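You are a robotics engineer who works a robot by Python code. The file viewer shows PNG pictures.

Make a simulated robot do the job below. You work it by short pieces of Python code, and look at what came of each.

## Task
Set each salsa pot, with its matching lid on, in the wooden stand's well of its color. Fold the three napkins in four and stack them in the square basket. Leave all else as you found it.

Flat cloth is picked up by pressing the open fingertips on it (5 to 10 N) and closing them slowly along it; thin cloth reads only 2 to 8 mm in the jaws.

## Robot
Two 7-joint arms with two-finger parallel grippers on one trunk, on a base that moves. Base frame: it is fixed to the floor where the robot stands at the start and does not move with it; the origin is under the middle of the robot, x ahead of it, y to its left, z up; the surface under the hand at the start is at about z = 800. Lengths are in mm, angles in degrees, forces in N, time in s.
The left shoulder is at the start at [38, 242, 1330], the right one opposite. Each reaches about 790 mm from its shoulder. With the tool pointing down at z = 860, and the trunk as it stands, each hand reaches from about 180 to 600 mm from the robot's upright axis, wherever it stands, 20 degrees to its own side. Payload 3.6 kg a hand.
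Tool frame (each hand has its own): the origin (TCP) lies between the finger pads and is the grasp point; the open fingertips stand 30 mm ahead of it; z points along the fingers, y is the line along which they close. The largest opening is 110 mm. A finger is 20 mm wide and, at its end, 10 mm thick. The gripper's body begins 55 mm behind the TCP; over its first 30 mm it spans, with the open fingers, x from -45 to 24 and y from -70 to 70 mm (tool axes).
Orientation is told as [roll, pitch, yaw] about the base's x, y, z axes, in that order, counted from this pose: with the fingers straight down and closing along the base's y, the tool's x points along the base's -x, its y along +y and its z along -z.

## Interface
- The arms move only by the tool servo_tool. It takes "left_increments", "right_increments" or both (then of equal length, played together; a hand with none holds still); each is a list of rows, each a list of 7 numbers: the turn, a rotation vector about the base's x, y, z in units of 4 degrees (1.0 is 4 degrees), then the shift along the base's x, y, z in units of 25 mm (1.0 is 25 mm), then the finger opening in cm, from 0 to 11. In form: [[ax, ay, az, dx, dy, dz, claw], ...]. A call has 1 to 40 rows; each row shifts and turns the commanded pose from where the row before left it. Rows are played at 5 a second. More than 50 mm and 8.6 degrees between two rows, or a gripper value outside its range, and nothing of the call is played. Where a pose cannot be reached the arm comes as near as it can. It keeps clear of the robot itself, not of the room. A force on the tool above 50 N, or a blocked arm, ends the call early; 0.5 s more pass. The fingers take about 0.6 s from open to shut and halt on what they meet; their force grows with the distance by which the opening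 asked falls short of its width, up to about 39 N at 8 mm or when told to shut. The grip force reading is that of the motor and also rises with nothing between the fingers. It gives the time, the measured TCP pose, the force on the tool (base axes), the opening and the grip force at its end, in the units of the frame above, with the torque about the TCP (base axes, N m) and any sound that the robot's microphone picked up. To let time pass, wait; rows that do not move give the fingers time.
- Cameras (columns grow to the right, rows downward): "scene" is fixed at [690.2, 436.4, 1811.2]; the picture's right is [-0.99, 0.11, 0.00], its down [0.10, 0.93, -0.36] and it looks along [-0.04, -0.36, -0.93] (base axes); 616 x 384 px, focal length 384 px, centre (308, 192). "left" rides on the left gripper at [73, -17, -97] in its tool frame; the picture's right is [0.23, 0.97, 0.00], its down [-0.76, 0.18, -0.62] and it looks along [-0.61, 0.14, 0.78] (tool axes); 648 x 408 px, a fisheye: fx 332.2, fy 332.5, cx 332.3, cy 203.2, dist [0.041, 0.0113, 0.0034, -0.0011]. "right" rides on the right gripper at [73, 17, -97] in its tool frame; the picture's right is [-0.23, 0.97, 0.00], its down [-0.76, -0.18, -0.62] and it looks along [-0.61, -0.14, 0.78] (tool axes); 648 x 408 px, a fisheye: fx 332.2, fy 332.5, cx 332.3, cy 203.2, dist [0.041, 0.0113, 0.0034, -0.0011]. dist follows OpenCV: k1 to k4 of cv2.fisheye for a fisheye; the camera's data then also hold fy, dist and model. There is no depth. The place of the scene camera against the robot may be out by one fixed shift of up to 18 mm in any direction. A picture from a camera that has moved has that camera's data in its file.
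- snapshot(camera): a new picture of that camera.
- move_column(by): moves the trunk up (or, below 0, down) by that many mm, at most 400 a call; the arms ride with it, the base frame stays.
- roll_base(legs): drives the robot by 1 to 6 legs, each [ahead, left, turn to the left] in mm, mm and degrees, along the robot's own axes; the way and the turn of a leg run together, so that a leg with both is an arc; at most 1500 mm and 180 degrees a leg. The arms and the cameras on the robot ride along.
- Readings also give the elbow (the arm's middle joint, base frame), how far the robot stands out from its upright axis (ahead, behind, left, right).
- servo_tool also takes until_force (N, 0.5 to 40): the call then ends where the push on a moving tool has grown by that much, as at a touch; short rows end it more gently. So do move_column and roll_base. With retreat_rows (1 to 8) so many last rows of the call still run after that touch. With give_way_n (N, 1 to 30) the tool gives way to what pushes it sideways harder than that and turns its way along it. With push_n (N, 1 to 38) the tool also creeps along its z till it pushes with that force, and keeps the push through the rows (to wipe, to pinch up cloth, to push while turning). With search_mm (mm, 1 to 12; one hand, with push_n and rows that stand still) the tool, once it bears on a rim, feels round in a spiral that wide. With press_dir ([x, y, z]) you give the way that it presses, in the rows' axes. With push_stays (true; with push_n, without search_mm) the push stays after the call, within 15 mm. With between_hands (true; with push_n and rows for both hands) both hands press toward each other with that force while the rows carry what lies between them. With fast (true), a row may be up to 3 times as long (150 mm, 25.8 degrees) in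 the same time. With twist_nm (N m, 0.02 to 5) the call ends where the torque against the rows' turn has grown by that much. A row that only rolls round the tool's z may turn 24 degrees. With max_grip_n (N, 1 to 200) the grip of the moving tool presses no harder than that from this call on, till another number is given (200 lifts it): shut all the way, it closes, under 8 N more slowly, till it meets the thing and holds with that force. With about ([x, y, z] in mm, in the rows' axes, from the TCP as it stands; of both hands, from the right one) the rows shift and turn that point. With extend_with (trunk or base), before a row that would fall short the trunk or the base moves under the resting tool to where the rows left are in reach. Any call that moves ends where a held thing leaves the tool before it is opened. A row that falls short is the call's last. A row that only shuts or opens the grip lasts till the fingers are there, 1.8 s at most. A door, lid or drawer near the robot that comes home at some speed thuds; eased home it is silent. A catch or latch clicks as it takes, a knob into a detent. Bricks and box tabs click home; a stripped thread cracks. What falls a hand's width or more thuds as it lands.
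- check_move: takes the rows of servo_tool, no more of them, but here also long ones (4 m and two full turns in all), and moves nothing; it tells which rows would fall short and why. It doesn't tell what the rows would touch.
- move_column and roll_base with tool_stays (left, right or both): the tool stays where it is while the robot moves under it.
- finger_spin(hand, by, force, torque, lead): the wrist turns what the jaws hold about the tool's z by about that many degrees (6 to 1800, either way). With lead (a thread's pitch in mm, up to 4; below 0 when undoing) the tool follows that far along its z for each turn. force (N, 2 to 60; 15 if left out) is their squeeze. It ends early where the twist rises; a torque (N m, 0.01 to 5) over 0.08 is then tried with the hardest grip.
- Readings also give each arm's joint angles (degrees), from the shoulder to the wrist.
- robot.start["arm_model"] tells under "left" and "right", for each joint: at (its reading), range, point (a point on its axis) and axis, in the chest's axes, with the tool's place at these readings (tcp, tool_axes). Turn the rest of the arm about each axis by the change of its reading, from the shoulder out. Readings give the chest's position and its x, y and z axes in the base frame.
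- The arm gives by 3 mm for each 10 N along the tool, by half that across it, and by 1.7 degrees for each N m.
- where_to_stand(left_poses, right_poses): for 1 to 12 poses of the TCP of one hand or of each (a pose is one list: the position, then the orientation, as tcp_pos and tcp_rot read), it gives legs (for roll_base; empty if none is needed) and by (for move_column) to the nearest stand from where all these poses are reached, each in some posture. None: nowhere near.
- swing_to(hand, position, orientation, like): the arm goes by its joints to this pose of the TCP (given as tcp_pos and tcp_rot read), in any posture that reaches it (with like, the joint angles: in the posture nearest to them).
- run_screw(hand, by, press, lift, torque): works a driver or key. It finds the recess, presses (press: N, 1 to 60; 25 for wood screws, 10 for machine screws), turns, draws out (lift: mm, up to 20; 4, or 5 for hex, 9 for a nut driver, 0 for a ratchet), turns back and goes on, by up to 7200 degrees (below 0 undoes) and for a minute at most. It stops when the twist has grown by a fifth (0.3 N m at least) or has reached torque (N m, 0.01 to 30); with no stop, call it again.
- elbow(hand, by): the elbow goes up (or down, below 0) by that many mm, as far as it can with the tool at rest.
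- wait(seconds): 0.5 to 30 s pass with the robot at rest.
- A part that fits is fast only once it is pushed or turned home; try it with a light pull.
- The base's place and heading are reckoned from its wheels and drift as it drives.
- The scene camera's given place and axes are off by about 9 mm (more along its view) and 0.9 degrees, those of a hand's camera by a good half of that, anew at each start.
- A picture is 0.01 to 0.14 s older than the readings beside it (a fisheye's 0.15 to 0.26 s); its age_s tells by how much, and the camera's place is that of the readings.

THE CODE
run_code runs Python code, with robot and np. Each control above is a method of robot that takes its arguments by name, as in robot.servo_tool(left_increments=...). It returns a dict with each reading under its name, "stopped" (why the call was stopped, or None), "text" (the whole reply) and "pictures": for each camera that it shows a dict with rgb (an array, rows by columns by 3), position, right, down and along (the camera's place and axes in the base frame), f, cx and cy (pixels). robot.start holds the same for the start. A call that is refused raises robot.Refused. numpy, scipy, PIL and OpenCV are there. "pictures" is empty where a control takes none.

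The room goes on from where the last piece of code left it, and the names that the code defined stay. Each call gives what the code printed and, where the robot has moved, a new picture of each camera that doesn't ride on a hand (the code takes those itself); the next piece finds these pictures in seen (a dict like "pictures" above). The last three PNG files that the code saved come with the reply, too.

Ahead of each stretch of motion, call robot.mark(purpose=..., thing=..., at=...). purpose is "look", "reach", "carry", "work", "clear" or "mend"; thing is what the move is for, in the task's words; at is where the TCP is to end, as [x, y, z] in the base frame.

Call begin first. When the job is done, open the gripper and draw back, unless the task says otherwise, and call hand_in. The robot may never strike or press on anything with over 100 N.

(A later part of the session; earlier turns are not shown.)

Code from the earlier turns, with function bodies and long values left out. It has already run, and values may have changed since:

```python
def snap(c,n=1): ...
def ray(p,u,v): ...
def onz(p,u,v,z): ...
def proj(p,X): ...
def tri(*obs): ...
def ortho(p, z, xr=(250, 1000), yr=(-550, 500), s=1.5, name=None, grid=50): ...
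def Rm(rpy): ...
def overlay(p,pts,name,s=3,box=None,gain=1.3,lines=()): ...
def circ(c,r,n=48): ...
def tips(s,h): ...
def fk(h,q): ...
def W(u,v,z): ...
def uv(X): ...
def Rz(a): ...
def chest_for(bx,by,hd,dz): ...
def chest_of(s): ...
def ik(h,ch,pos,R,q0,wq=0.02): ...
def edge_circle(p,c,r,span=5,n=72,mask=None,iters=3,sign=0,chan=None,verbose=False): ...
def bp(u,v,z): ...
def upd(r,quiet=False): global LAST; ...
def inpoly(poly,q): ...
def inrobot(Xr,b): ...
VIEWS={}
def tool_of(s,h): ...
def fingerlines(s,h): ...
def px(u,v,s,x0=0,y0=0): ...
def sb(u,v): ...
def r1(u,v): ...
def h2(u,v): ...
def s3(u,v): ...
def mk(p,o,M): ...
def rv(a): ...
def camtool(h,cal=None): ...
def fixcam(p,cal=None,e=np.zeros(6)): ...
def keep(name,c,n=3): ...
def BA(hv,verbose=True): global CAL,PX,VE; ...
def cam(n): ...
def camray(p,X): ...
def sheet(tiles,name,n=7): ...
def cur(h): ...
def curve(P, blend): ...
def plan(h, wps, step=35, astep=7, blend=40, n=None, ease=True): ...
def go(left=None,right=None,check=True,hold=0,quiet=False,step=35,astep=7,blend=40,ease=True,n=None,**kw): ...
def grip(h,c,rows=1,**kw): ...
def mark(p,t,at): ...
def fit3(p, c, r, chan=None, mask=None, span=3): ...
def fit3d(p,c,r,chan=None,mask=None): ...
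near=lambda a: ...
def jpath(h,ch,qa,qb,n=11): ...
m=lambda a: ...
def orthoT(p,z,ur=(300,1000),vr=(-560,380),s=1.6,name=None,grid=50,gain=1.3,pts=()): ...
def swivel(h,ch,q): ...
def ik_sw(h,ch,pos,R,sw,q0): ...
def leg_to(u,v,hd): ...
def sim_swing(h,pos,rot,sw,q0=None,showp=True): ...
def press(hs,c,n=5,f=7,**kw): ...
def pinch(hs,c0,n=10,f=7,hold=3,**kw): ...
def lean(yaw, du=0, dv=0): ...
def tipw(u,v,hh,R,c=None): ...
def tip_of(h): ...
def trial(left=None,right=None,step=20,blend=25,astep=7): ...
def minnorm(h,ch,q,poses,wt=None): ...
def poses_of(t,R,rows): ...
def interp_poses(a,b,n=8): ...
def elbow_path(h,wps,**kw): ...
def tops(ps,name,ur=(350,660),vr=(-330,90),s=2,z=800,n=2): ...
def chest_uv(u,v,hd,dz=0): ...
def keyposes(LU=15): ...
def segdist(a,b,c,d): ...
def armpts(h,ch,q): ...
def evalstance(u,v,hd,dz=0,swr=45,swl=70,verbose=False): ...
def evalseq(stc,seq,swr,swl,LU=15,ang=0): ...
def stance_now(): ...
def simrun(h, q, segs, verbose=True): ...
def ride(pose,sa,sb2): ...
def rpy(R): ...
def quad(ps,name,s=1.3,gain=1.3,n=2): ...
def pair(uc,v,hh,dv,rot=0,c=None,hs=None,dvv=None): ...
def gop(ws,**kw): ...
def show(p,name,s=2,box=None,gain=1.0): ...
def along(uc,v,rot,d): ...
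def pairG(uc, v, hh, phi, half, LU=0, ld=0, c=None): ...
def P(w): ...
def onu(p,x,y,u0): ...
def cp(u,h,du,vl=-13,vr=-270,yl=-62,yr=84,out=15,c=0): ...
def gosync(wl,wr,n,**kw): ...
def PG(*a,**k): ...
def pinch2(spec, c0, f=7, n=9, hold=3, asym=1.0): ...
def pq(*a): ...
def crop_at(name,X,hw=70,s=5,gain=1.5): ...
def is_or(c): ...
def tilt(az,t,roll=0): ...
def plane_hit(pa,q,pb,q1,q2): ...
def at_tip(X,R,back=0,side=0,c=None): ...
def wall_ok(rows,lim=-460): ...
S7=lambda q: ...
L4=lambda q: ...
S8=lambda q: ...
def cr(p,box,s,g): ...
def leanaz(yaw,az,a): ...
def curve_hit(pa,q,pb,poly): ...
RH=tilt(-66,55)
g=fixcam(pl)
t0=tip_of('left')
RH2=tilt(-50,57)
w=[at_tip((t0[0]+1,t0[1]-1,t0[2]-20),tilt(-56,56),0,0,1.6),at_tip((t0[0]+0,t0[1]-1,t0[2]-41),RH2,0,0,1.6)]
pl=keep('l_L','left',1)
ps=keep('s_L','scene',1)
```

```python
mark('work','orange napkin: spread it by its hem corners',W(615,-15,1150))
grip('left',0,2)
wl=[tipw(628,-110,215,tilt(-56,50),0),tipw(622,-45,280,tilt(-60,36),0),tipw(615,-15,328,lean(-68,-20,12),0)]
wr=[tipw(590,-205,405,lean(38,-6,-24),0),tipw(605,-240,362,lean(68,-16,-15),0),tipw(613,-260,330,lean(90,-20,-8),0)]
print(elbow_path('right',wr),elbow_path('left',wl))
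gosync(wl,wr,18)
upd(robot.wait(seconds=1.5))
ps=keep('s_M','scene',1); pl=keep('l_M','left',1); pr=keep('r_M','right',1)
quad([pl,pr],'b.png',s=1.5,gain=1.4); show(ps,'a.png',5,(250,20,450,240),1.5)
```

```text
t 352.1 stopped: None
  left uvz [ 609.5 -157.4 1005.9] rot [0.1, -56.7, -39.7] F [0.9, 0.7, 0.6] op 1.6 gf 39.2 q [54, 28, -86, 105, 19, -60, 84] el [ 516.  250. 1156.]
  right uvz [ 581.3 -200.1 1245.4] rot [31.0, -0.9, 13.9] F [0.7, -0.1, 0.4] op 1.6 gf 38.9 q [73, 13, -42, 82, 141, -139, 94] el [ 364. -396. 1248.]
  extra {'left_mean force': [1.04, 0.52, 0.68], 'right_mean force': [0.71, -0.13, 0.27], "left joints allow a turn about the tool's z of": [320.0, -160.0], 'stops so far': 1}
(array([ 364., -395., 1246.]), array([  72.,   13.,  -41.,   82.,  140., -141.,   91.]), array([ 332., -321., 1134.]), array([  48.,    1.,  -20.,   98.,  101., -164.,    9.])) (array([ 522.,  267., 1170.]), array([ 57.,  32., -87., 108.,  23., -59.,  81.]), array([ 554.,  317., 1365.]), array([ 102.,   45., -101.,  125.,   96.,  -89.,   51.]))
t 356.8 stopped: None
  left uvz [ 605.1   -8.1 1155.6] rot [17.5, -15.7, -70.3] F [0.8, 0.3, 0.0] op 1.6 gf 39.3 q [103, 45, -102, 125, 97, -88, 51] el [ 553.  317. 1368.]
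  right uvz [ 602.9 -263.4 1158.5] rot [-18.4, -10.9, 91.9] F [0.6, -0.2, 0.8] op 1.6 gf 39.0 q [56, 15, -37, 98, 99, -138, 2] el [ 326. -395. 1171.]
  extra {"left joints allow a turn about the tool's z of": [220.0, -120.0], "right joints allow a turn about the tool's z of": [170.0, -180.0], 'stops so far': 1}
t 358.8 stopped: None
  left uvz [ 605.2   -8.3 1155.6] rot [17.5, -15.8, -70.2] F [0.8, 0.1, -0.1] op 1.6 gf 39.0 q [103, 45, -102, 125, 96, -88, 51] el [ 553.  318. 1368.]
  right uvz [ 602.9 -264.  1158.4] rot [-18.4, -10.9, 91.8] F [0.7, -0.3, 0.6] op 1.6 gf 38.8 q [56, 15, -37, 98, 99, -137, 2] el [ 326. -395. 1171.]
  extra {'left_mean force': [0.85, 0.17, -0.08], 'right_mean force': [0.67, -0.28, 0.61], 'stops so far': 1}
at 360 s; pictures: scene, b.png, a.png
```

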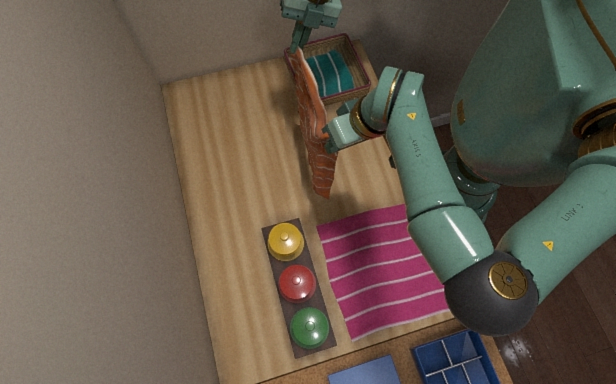

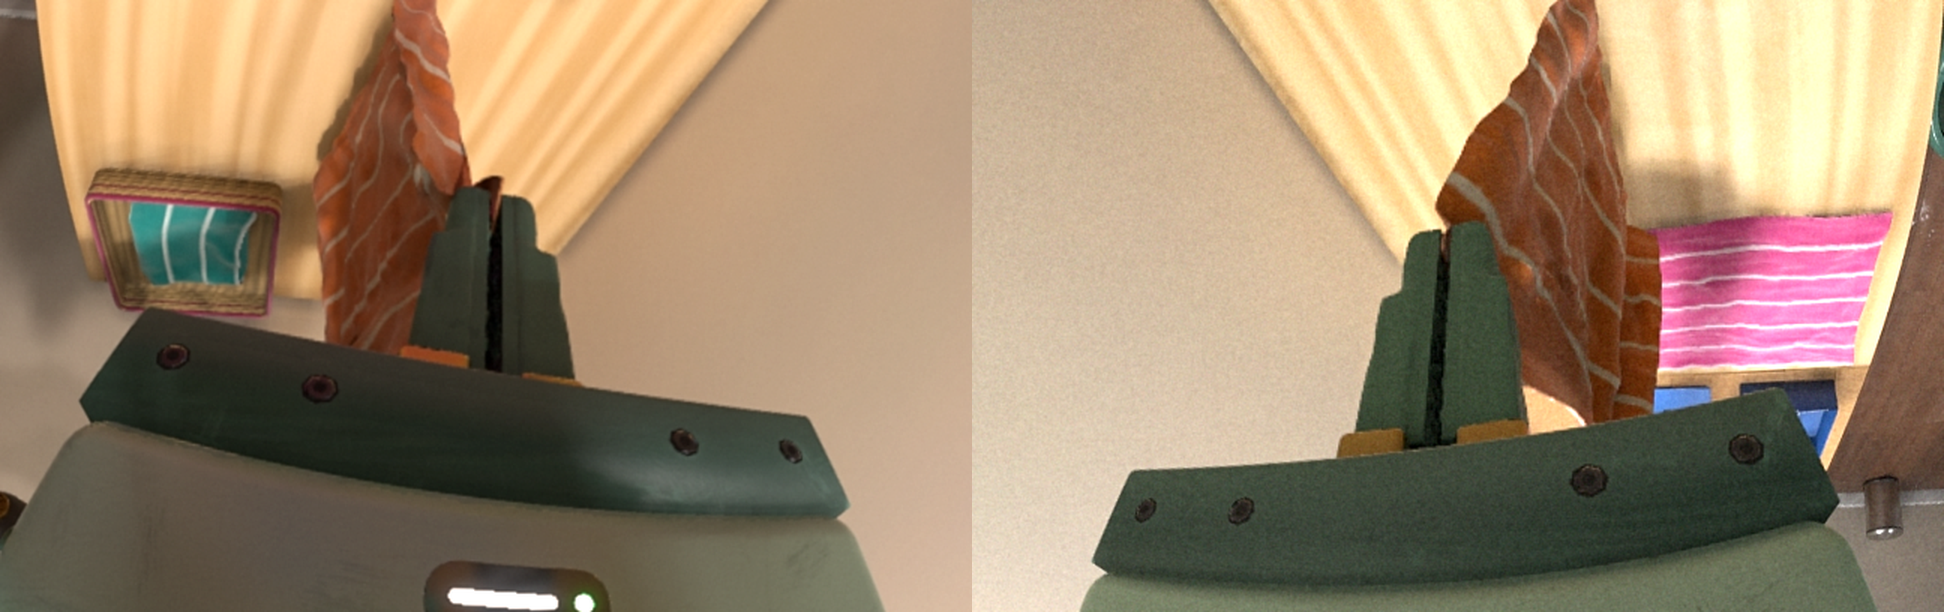

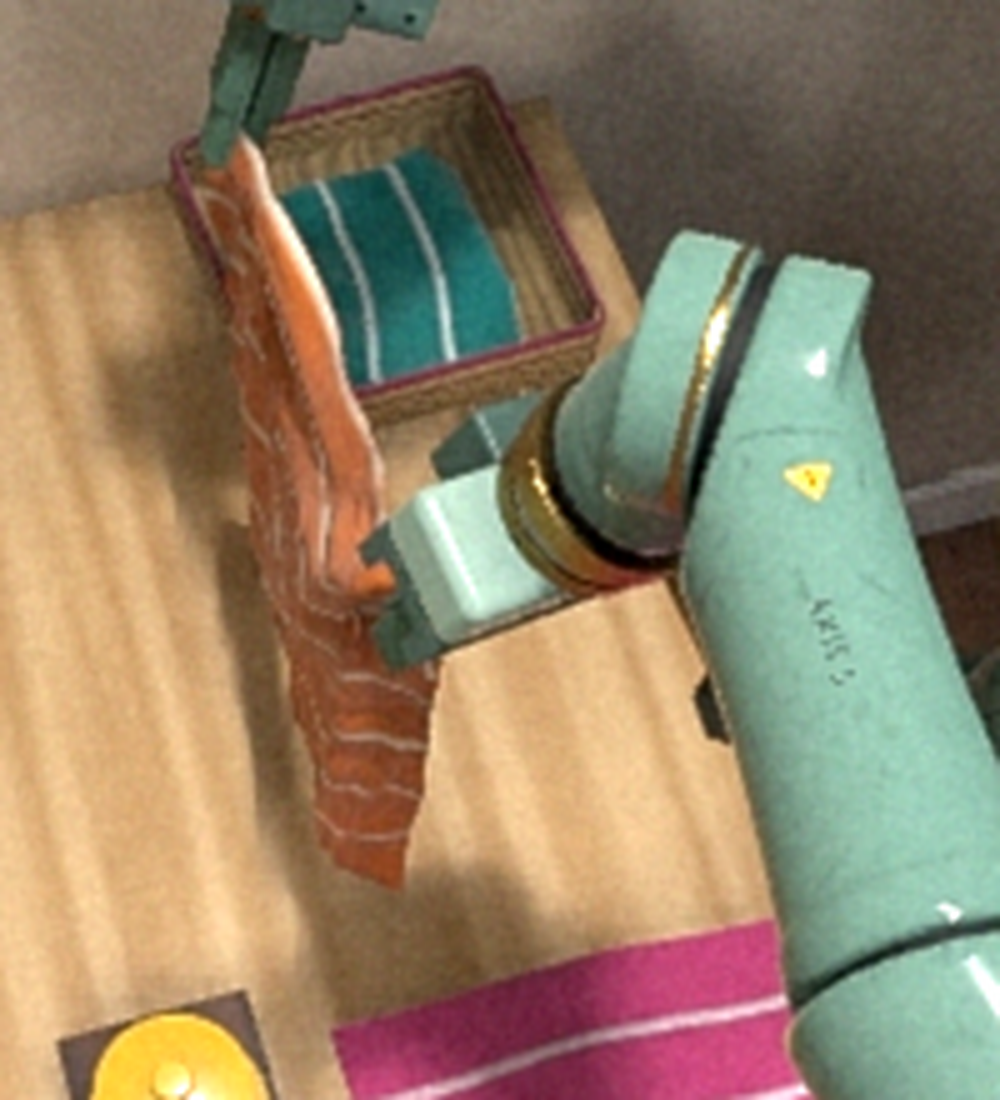

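```python
wl=[tipw(600,-2,322,lean(-82,-10,0),0)]; wr=[tipw(598,-268,322,lean(98,-12,0),0)]
print(elbow_path('right',wr),elbow_path('left',wl))
gosync(wl,wr,6)
upd(robot.wait(seconds=1.5))
ps=keep('s_N','scene',1); pl=keep('l_N','left',1); pr=keep('r_N','right',1)
quad([pl,pr],'b.png',s=1.5,gain=1.4); show(ps,'a.png',5,(250,20,450,240),1.5)
```

```text
(array([ 338., -404., 1199.]), array([  63.,   17.,  -47.,   94.,  110., -146.,    6.]), array([ 338., -404., 1199.]), array([  63.,   17.,  -47.,   94.,  110., -146.,    6.])) (array([ 561.,  284., 1385.]), array([ 106.,   38., -104.,  116.,  116.,  -97.,   35.]), array([ 561.,  284., 1385.]), array([ 106.,   38., -104.,  116.,  116.,  -97.,   35.]))
t 361.2 stopped: None
  left uvz [ 595.8   -3.1 1151.6] rot [9.7, 0.5, -82.2] F [0.9, -0.6, -0.1] op 1.6 gf 39.1 q [106, 38, -104, 116, 117, -98, 34] el [ 561.  283. 1385.]
  right uvz [ 591.9 -268.3 1151.1] rot [-12.0, -0.9, 98.3] F [0.6, 0.8, 0.3] op 1.6 gf 39.3 q [66, 19, -51, 94, 110, -140, 3] el [ 336. -416. 1211.]
  extra {"left joints allow a turn about the tool's z of": [240.0, -160.0], "right joints allow a turn about the tool's z of": [180.0, -180.0], 'stops so far': 1}
t 363.0 stopped: None
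  left uvz [ 595.7   -2.9 1151.7] rot [9.7, 0.4, -82.2] F [0.8, -0.4, 0.1] op 1.6 gf 38.9 q [106, 38, -104, 116, 117, -98, 34] el [ 561.  283. 1385.]
  right uvz [ 591.5 -268.  1151.6] rot [-12.0, -0.9, 98.2] F [0.7, 0.8, 0.2] op 1.6 gf 39.1 q [66, 19, -51, 94, 110, -140, 3] el [ 336. -416. 1211.]
  extra {'left_mean force': [0.83, -0.49, 0.01], 'right_mean force': [0.71, 0.75, 0.08], 'stops so far': 1}
at 363 s; pictures: scene, b.png, a.png
```

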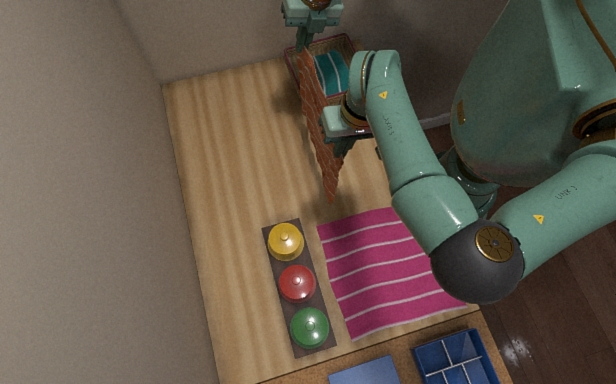

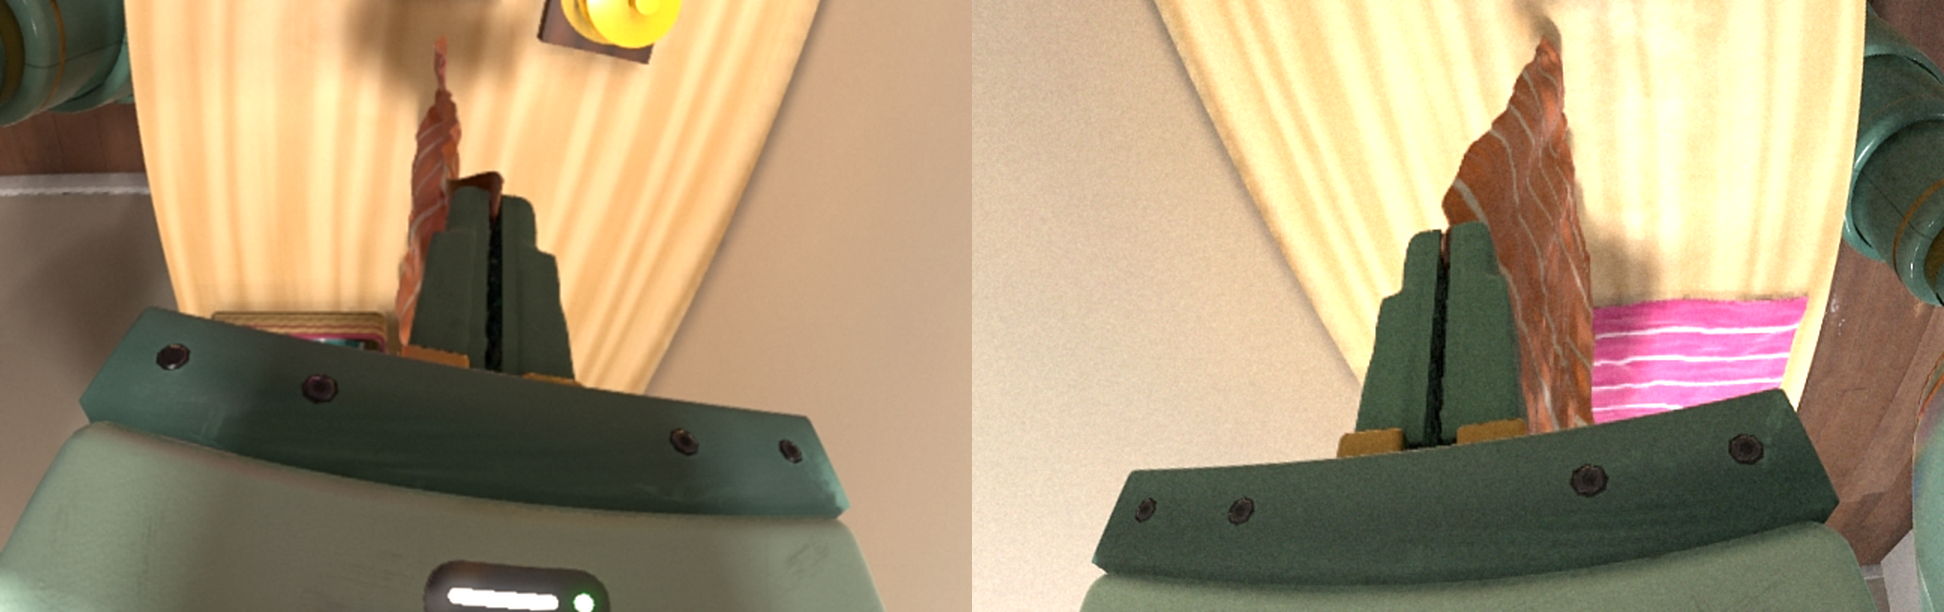

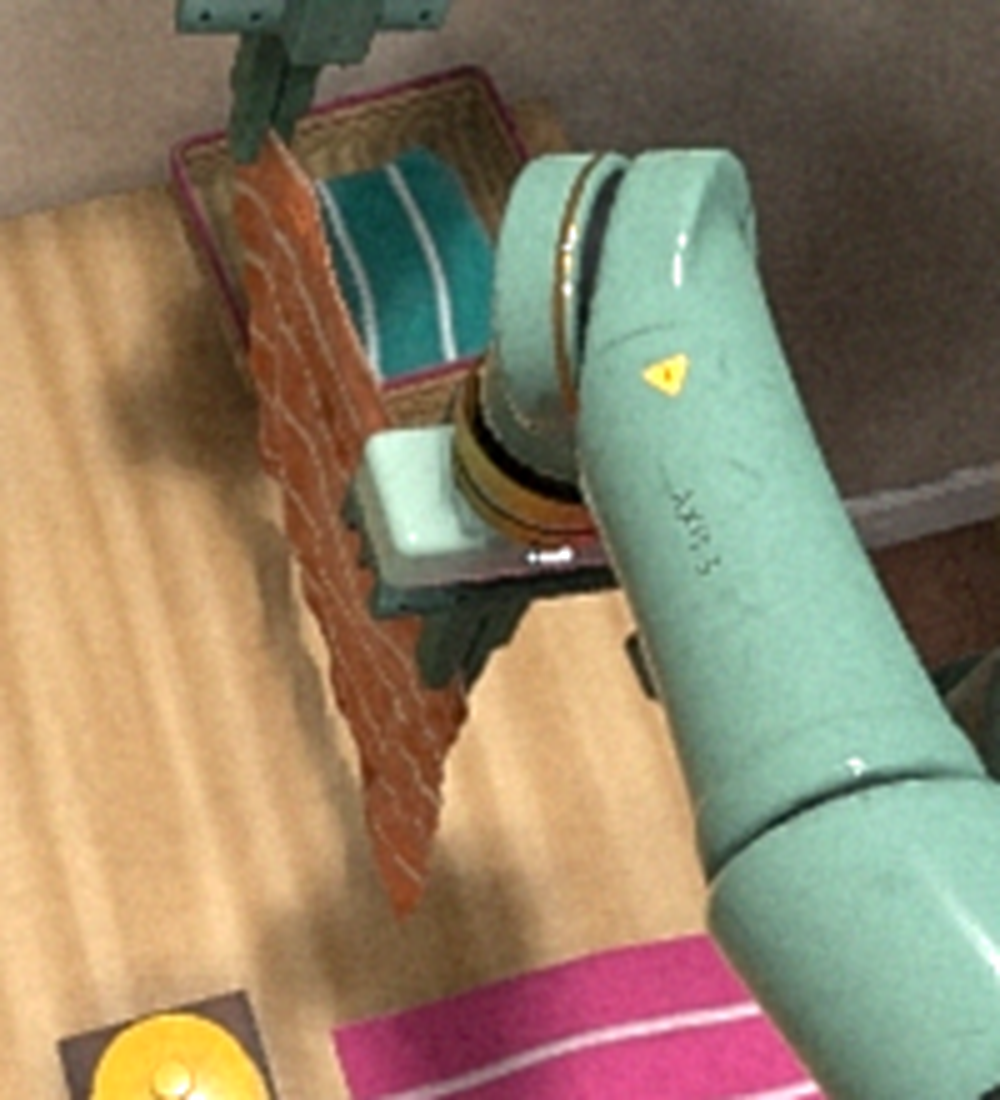

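```python
s_=fixcam(VIEWS['s_N']); l_=fixcam(VIEWS['l_N']); r_=fixcam(VIEWS['r_N'])
X,e=tri((s_,*px(402,920,5,250,20)),(l_,*px(442,38,1.5))); print('BL',uv(X),e)
print('BR',[onu(r_,*px(1548-972,32,1.5),u).round().tolist() for u in(590,600,610)])
def cq(u,h,du,yl=-82,yr=98,vl=0,vr=-264,out=0): return {'left':tipw(u,vl,h,lean(yl,du,out),0),'right':tipw(u,vr,h,lean(yr,du,-out),0)}
ws=[cq(592,305,-10),cq(555,272,-8),cq(418,142,0)]
print(elbow_path('right',[w['right'] for w in ws]),elbow_path('left',[w['left'] for w in ws]))
ws2=ws+[cq(470,122,4),cq(525,70,10),cq(555,24,14)]
print(elbow_path('right',[w['right'] for w in ws2]),elbow_path('left',[w['left'] for w in ws2]))
```

```text
BL [601.1   9.1 851.3] [4.8, 4.8]
BR [[590.0, -271.0, 821.0], [600.0, -254.0, 725.0], [610.0, -236.0, 629.0]]
(array([ 206., -445., 1112.]), array([  36.,   33.,  -55.,  118.,   96., -133.,    5.]), array([ 198., -445., 1109.]), array([  34.,   34.,  -55.,  118.,   95., -132.,    4.])) (array([ 565.,  230., 1258.]), array([  80.,   27., -116.,  129.,   86.,  -87.,   61.]), array([ 565.,  230., 1258.]), array([  80.,   27., -116.,  129.,   86.,  -87.,   61.]))
(array([ 221., -445., 1120.]), array([  39.,   32.,  -55.,  116.,   99., -134.,    6.]), array([ 338., -303., 1134.]), array([  50.,   -0.,  -53.,   38.,   74., -108.,  -42.])) (array([ 543.,  232., 1197.]), array([  67.,   27., -108.,   79.,  106.,  -72.,    1.]), array([ 543.,  232., 1197.]), array([  67.,   27., -108.,   79.,  106.,  -72.,    1.]))
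at 363 s; pictures: none, as the robot has not moved
```

```python
ws=[cq(596,296,-10,vl=-2,vr=-266),cq(556,260,-8,vl=-2,vr=-265),cq(418,136,0,vl=-2,vr=-264)]
mark('work','orange napkin: first fold',ws[-1]['right'][0])
gosync([w['left'] for w in ws],[w['right'] for w in ws],16)
ps=keep('s_O','scene'); pl=keep('l_O','left'); pr=keep('r_O','right')
orthoT(fixcam(ps),800,ur=(300,750),vr=(-400,150),s=2,name='a.png')
quad([pl,pr],'b.png',s=1.5,gain=1.3); tops([pl,pr],'c.png',ur=(380,680),vr=(-330,70),s=2.2)
```

```text
t 366.9 stopped: None
  left uvz [418.   -1.3 966.2] rot [0.0, 0.1, -81.9] F [0.8, -0.3, 0.0] op 1.6 gf 38.8 q [80, 27, -116, 128, 85, -87, 61] el [ 564.  229. 1253.]
  right uvz [ 418.2 -263.2  966.4] rot [-0.2, 0.4, 97.8] F [0.8, 0.1, 0.3] op 1.6 gf 39.3 q [35, 34, -56, 118, 93, -130, 4] el [ 199. -446. 1109.]
  extra {"left joints allow a turn about the tool's z of": [230.0, -110.0], "right joints allow a turn about the tool's z of": [170.0, -170.0], 'stops so far': 1}
at 367 s; pictures: scene, a.png, b.png, c.png
```

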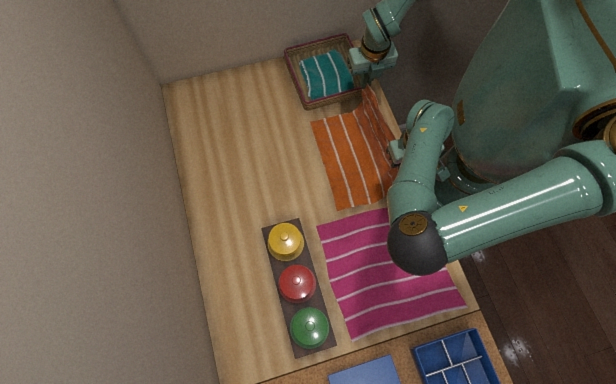

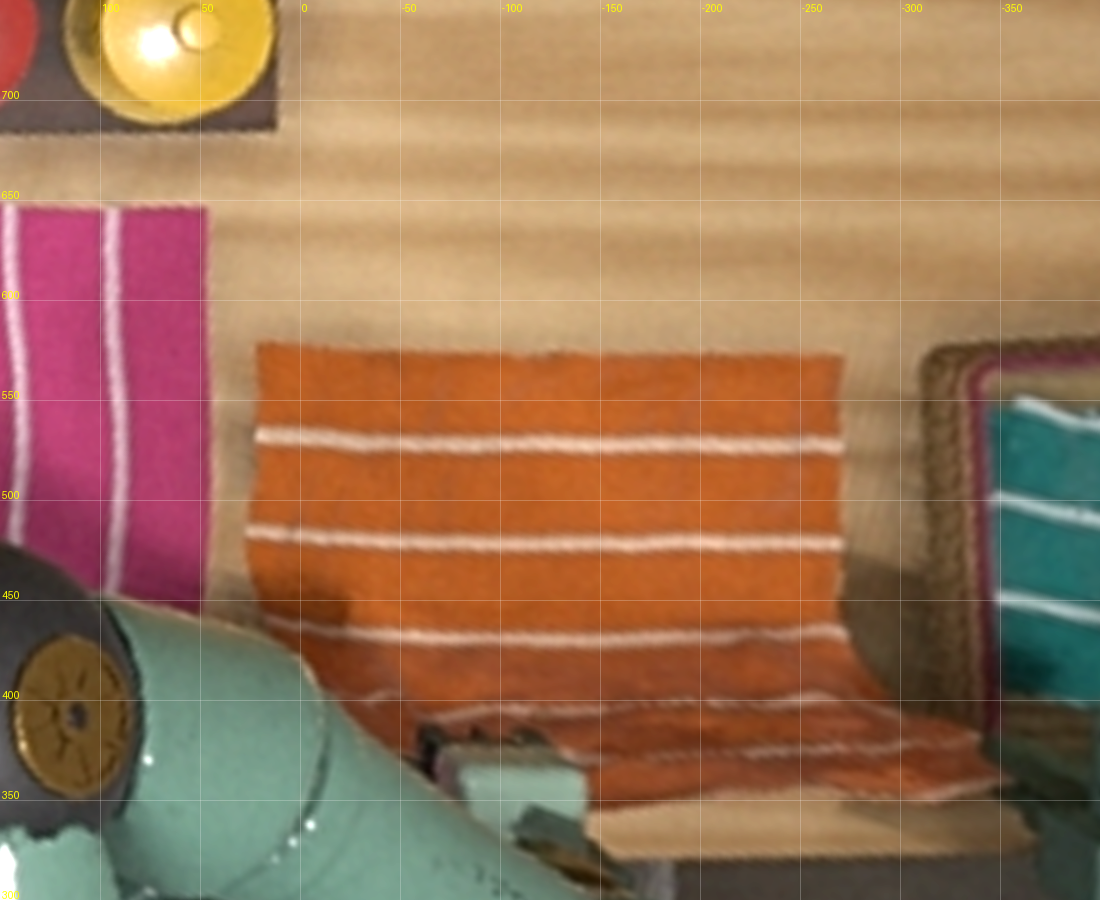

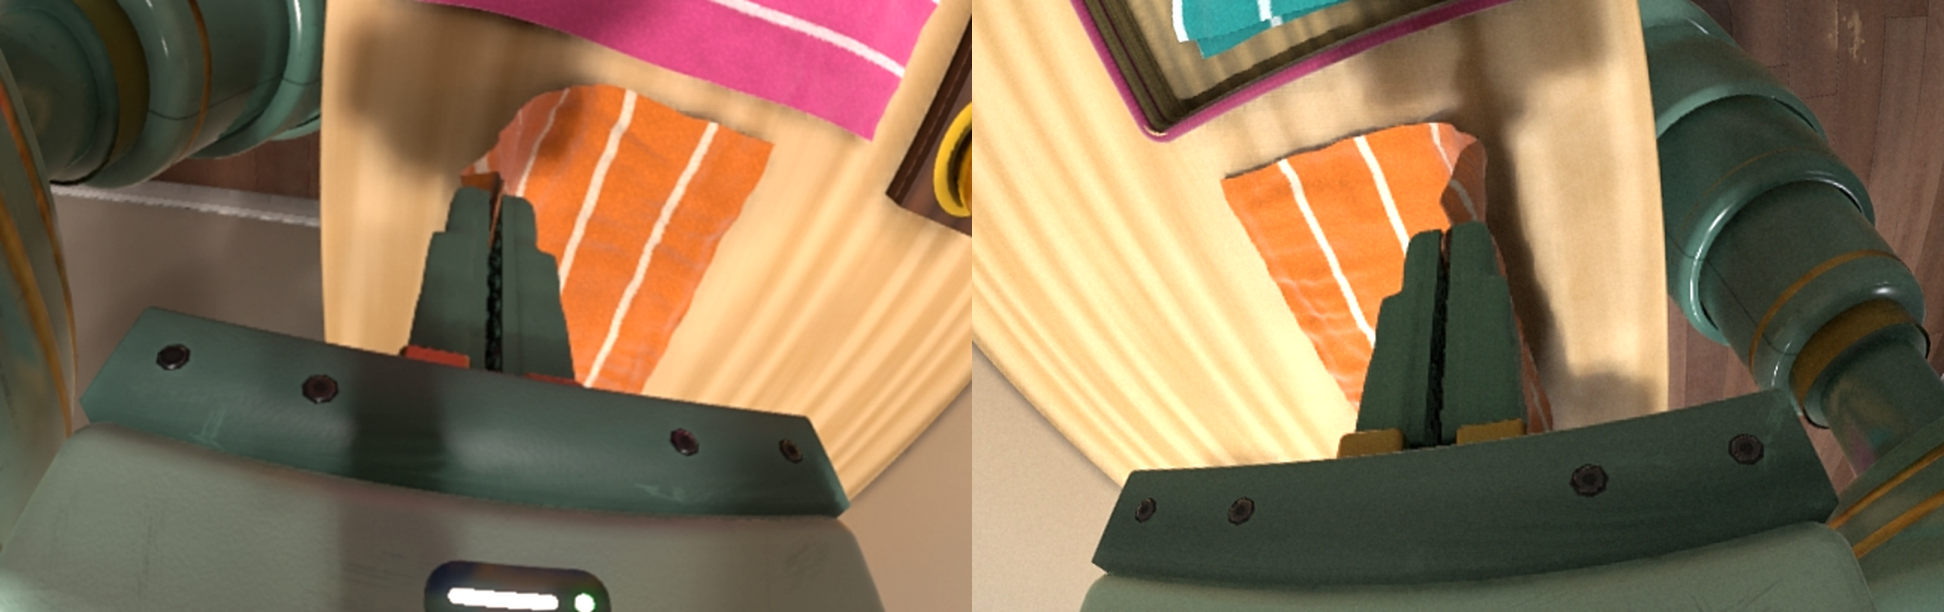

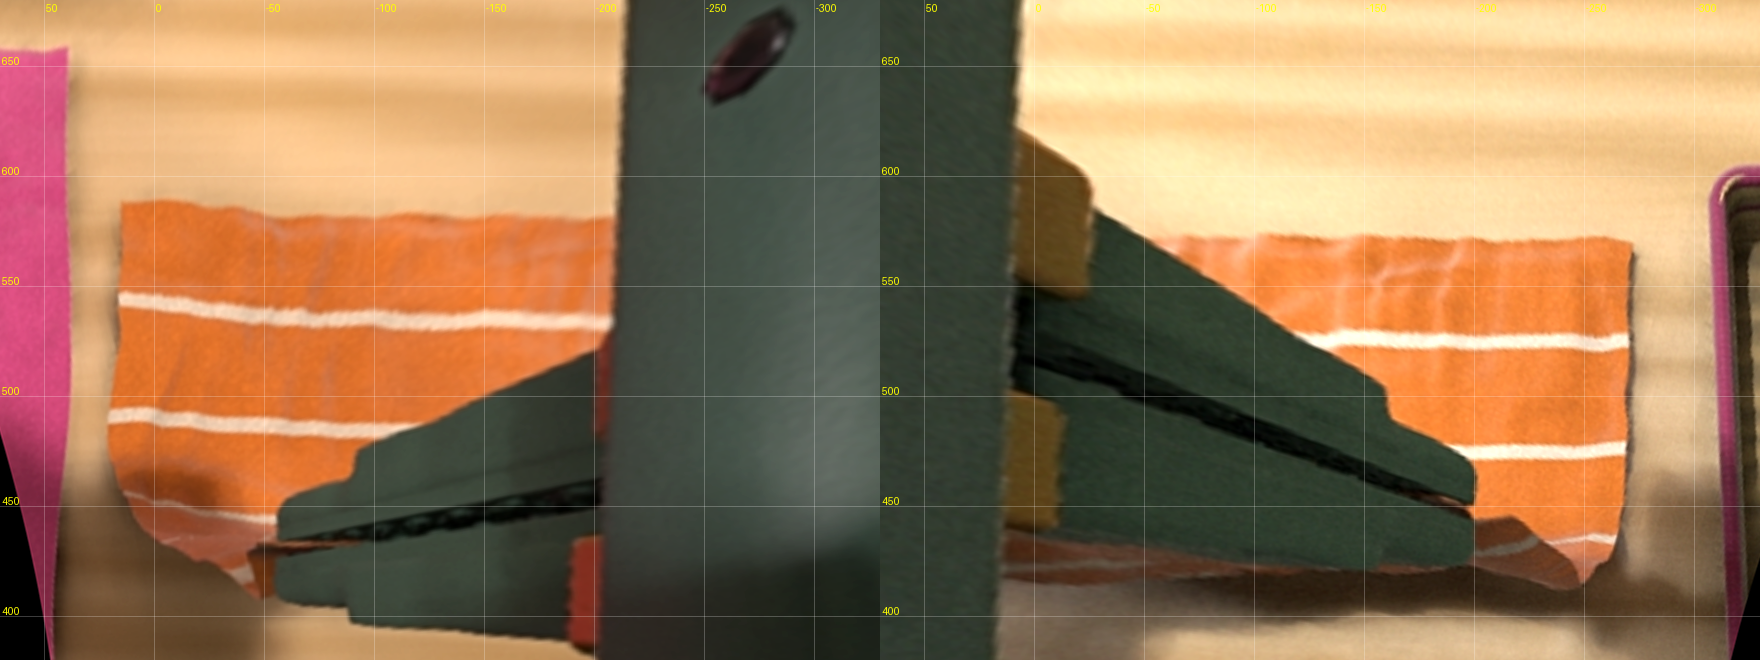

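```python
def cq2(ul,ur,h,du,c=0,vl=1,vr=-260): return {'left':tipw(ul,vl,h,lean(-80,du,0),c),'right':tipw(ur,vr,h,lean(99,du,0),c)}
ws=[cq2(472,465,118,5,vl=-1,vr=-263),cq2(525,514,66,11),cq2(552,540,22,16),cq2(554,542,11,17)]
print(elbow_path('right',[w['right'] for w in ws]),elbow_path('left',[w['left'] for w in ws]))
mark('work','orange napkin: first fold',ws[-1]['right'][0])
gosync([w['left'] for w in ws],[w['right'] for w in ws],13)
ps=keep('s_P','scene'); pl=keep('l_P','left'); pr=keep('r_P','right')
orthoT(fixcam(ps),800,ur=(300,750),vr=(-400,150),s=2,name='a.png')
quad([pl,pr],'b.png',s=1.5,gain=1.3); tops([pl,pr],'c.png',ur=(380,680),vr=(-330,70),s=2.2)
```

```text
(array([ 213., -436., 1108.]), array([  36.,   31.,  -56.,  112.,   94., -131.,    1.]), array([ 343., -292., 1137.]), array([  51.,   -3.,  -55.,   32.,   76., -106.,  -45.])) (array([ 539.,  224., 1187.]), array([  65.,   25., -107.,   73.,  110.,  -73.,   -3.]), array([ 539.,  224., 1187.]), array([  65.,   25., -107.,   73.,  110.,  -73.,   -3.]))
t 370.1 stopped: None
  left uvz [562.1   1.7 839.3] rot [-16.6, -0.3, -80.0] F [0.8, 0.3, 0.0] op 1.6 gf 38.9 q [64, 26, -106, 74, 108, -73, -2] el [ 538.  229. 1185.]
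  right uvz [ 551.5 -260.8  839.6] rot [17.1, 0.0, 99.0] F [0.1, 0.5, 0.6] op 1.6 gf 39.0 q [51, -2, -57, 32, 78, -106, -45] el [ 344. -293. 1138.]
  extra {"left joints allow a turn about the tool's z of": [170.0, -190.0], "right joints allow a turn about the tool's z of": [220.0, -120.0], 'stops so far': 1}
at 370 s; pictures: scene, a.png, b.png, c.png
```

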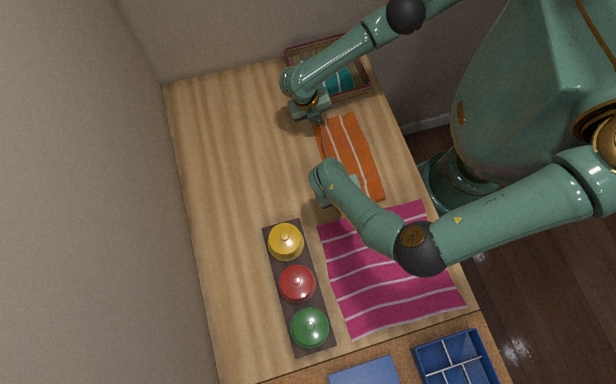

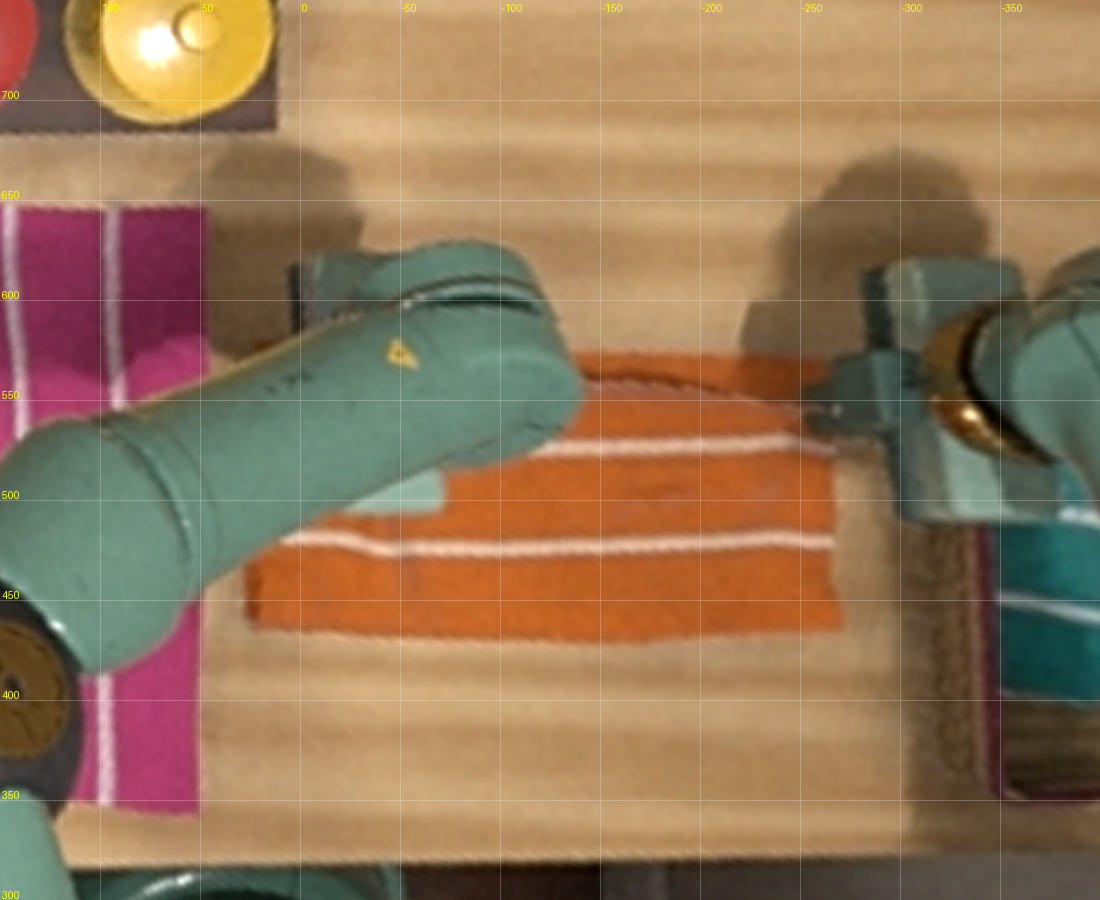

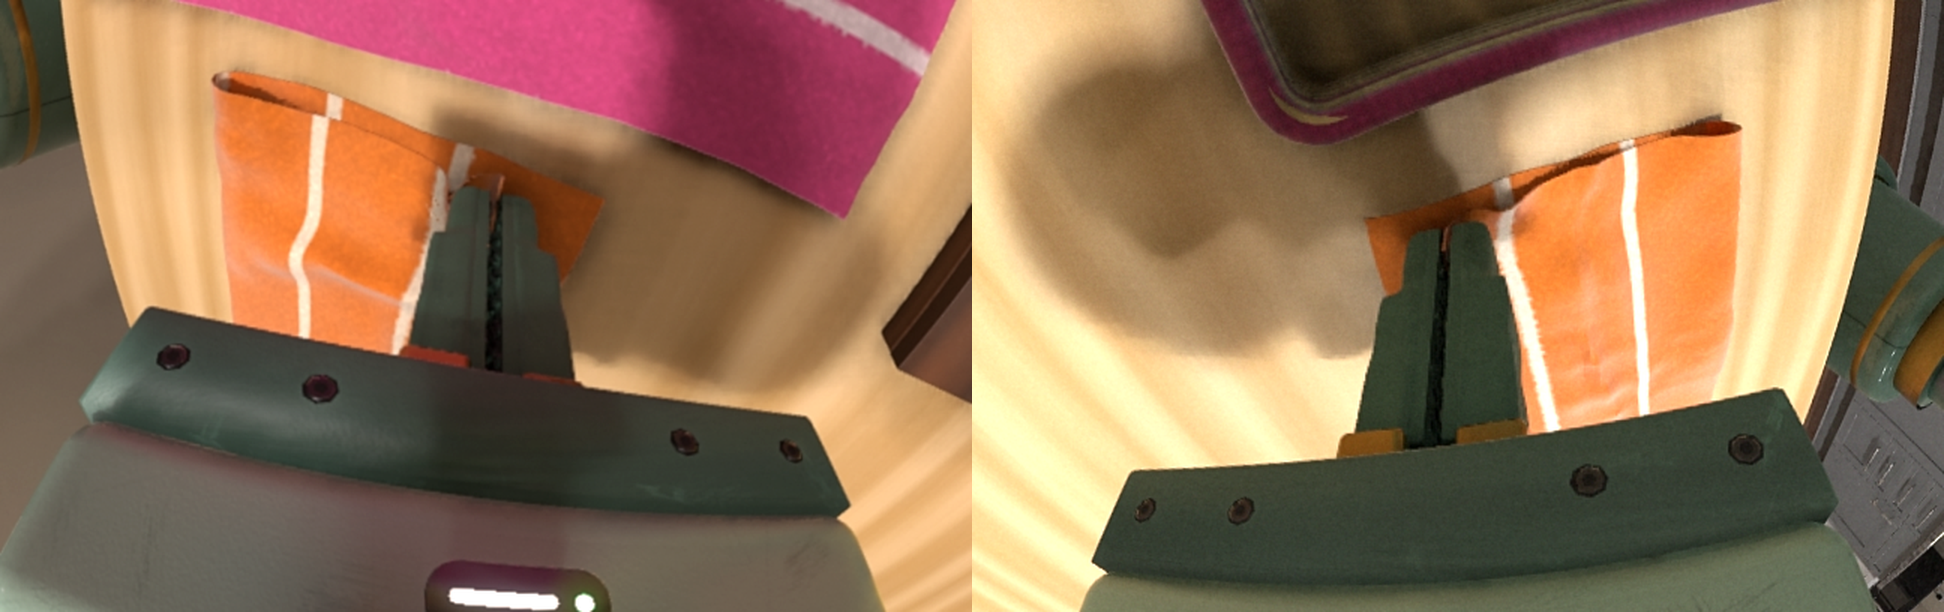

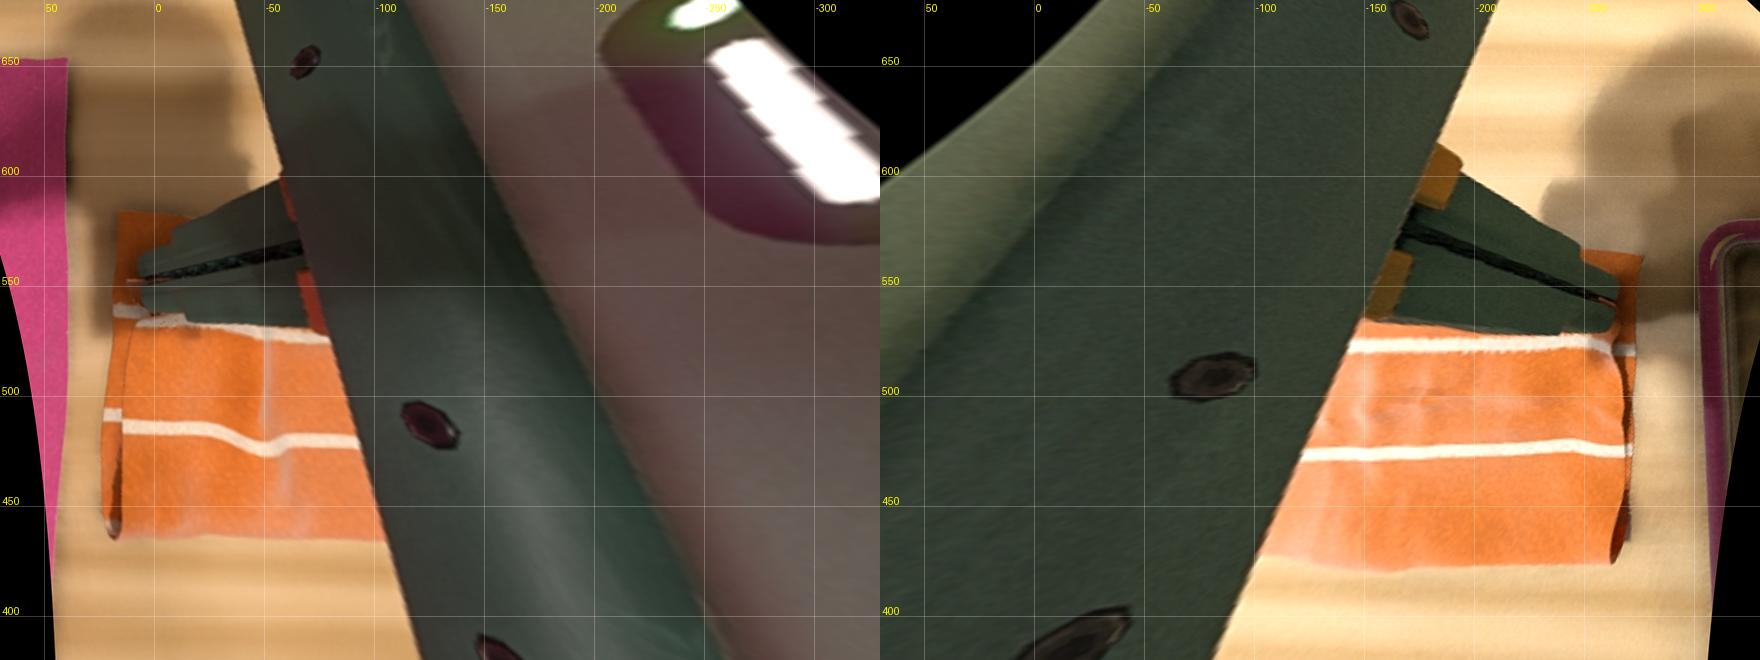

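```python
ws=[cq2(520,510,70,11),cq2(465,458,116,5),cq2(410,404,122,0,vl=0,vr=-261)]
ws+=[cq2(462,454,106,5),cq2(512,502,60,11),cq2(536,525,22,16),cq2(538,526,11,17)]
print(elbow_path('right',[w['right'] for w in ws]))
mark('mend','orange napkin: lay the hem 16 mm shorter',ws[-1]['right'][0])
gosync([w['left'] for w in ws[:3]],[w['right'] for w in ws[:3]],10)
gosync([w['left'] for w in ws[3:]],[w['right'] for w in ws[3:]],11)
ps=keep('s_Q','scene'); pl=keep('l_Q','left'); pr=keep('r_Q','right')
orthoT(fixcam(ps),800,ur=(300,750),vr=(-400,150),s=2,name='a.png')
tops([pl,pr],'c.png',ur=(380,630),vr=(-300,50),s=2.6)
```

```text
(array([ 191., -433., 1095.]), array([  31.,   32.,  -54.,  115.,   90., -130.,   -1.]), array([ 322., -309., 1117.]), array([  46.,    2.,  -53.,   43.,   77., -112.,  -39.]))
t 372.5 stopped: None
  left uvz [409.3  -0.6 952.9] rot [-0.3, 0.0, -80.0] F [1.1, 0.1, 0.1] op 1.6 gf 39.7 q [77, 26, -117, 127, 82, -87, 64] el [ 560.  227. 1241.]
  right uvz [ 402.6 -260.6  952.4] rot [0.2, 0.3, 99.1] F [0.8, 0.2, 0.2] op 1.6 gf 39.1 q [30, 34, -55, 119, 90, -130, 1] el [ 181. -440. 1099.]
  extra {"left joints allow a turn about the tool's z of": [240.0, -110.0], "right joints allow a turn about the tool's z of": [170.0, -170.0], 'stops so far': 1}
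t 375.9 stopped: None
  left uvz [547.8   1.4 839.3] rot [-17.0, 0.1, -80.2] F [0.8, 0.1, 0.2] op 1.6 gf 38.8 q [64, 26, -107, 77, 108, -73, 1] el [ 537.  230. 1186.]
  right uvz [ 535.9 -260.4  839.7] rot [16.5, 0.2, 99.0] F [0.3, 0.5, 0.3] op 1.6 gf 39.3 q [47, 2, -55, 44, 78, -111, -39] el [ 321. -312. 1120.]
  extra {"left joints allow a turn about the tool's z of": [170.0, -190.0], "right joints allow a turn about the tool's z of": [220.0, -130.0], 'stops so far': 1}
at 376 s; pictures: scene, a.png, c.png
```

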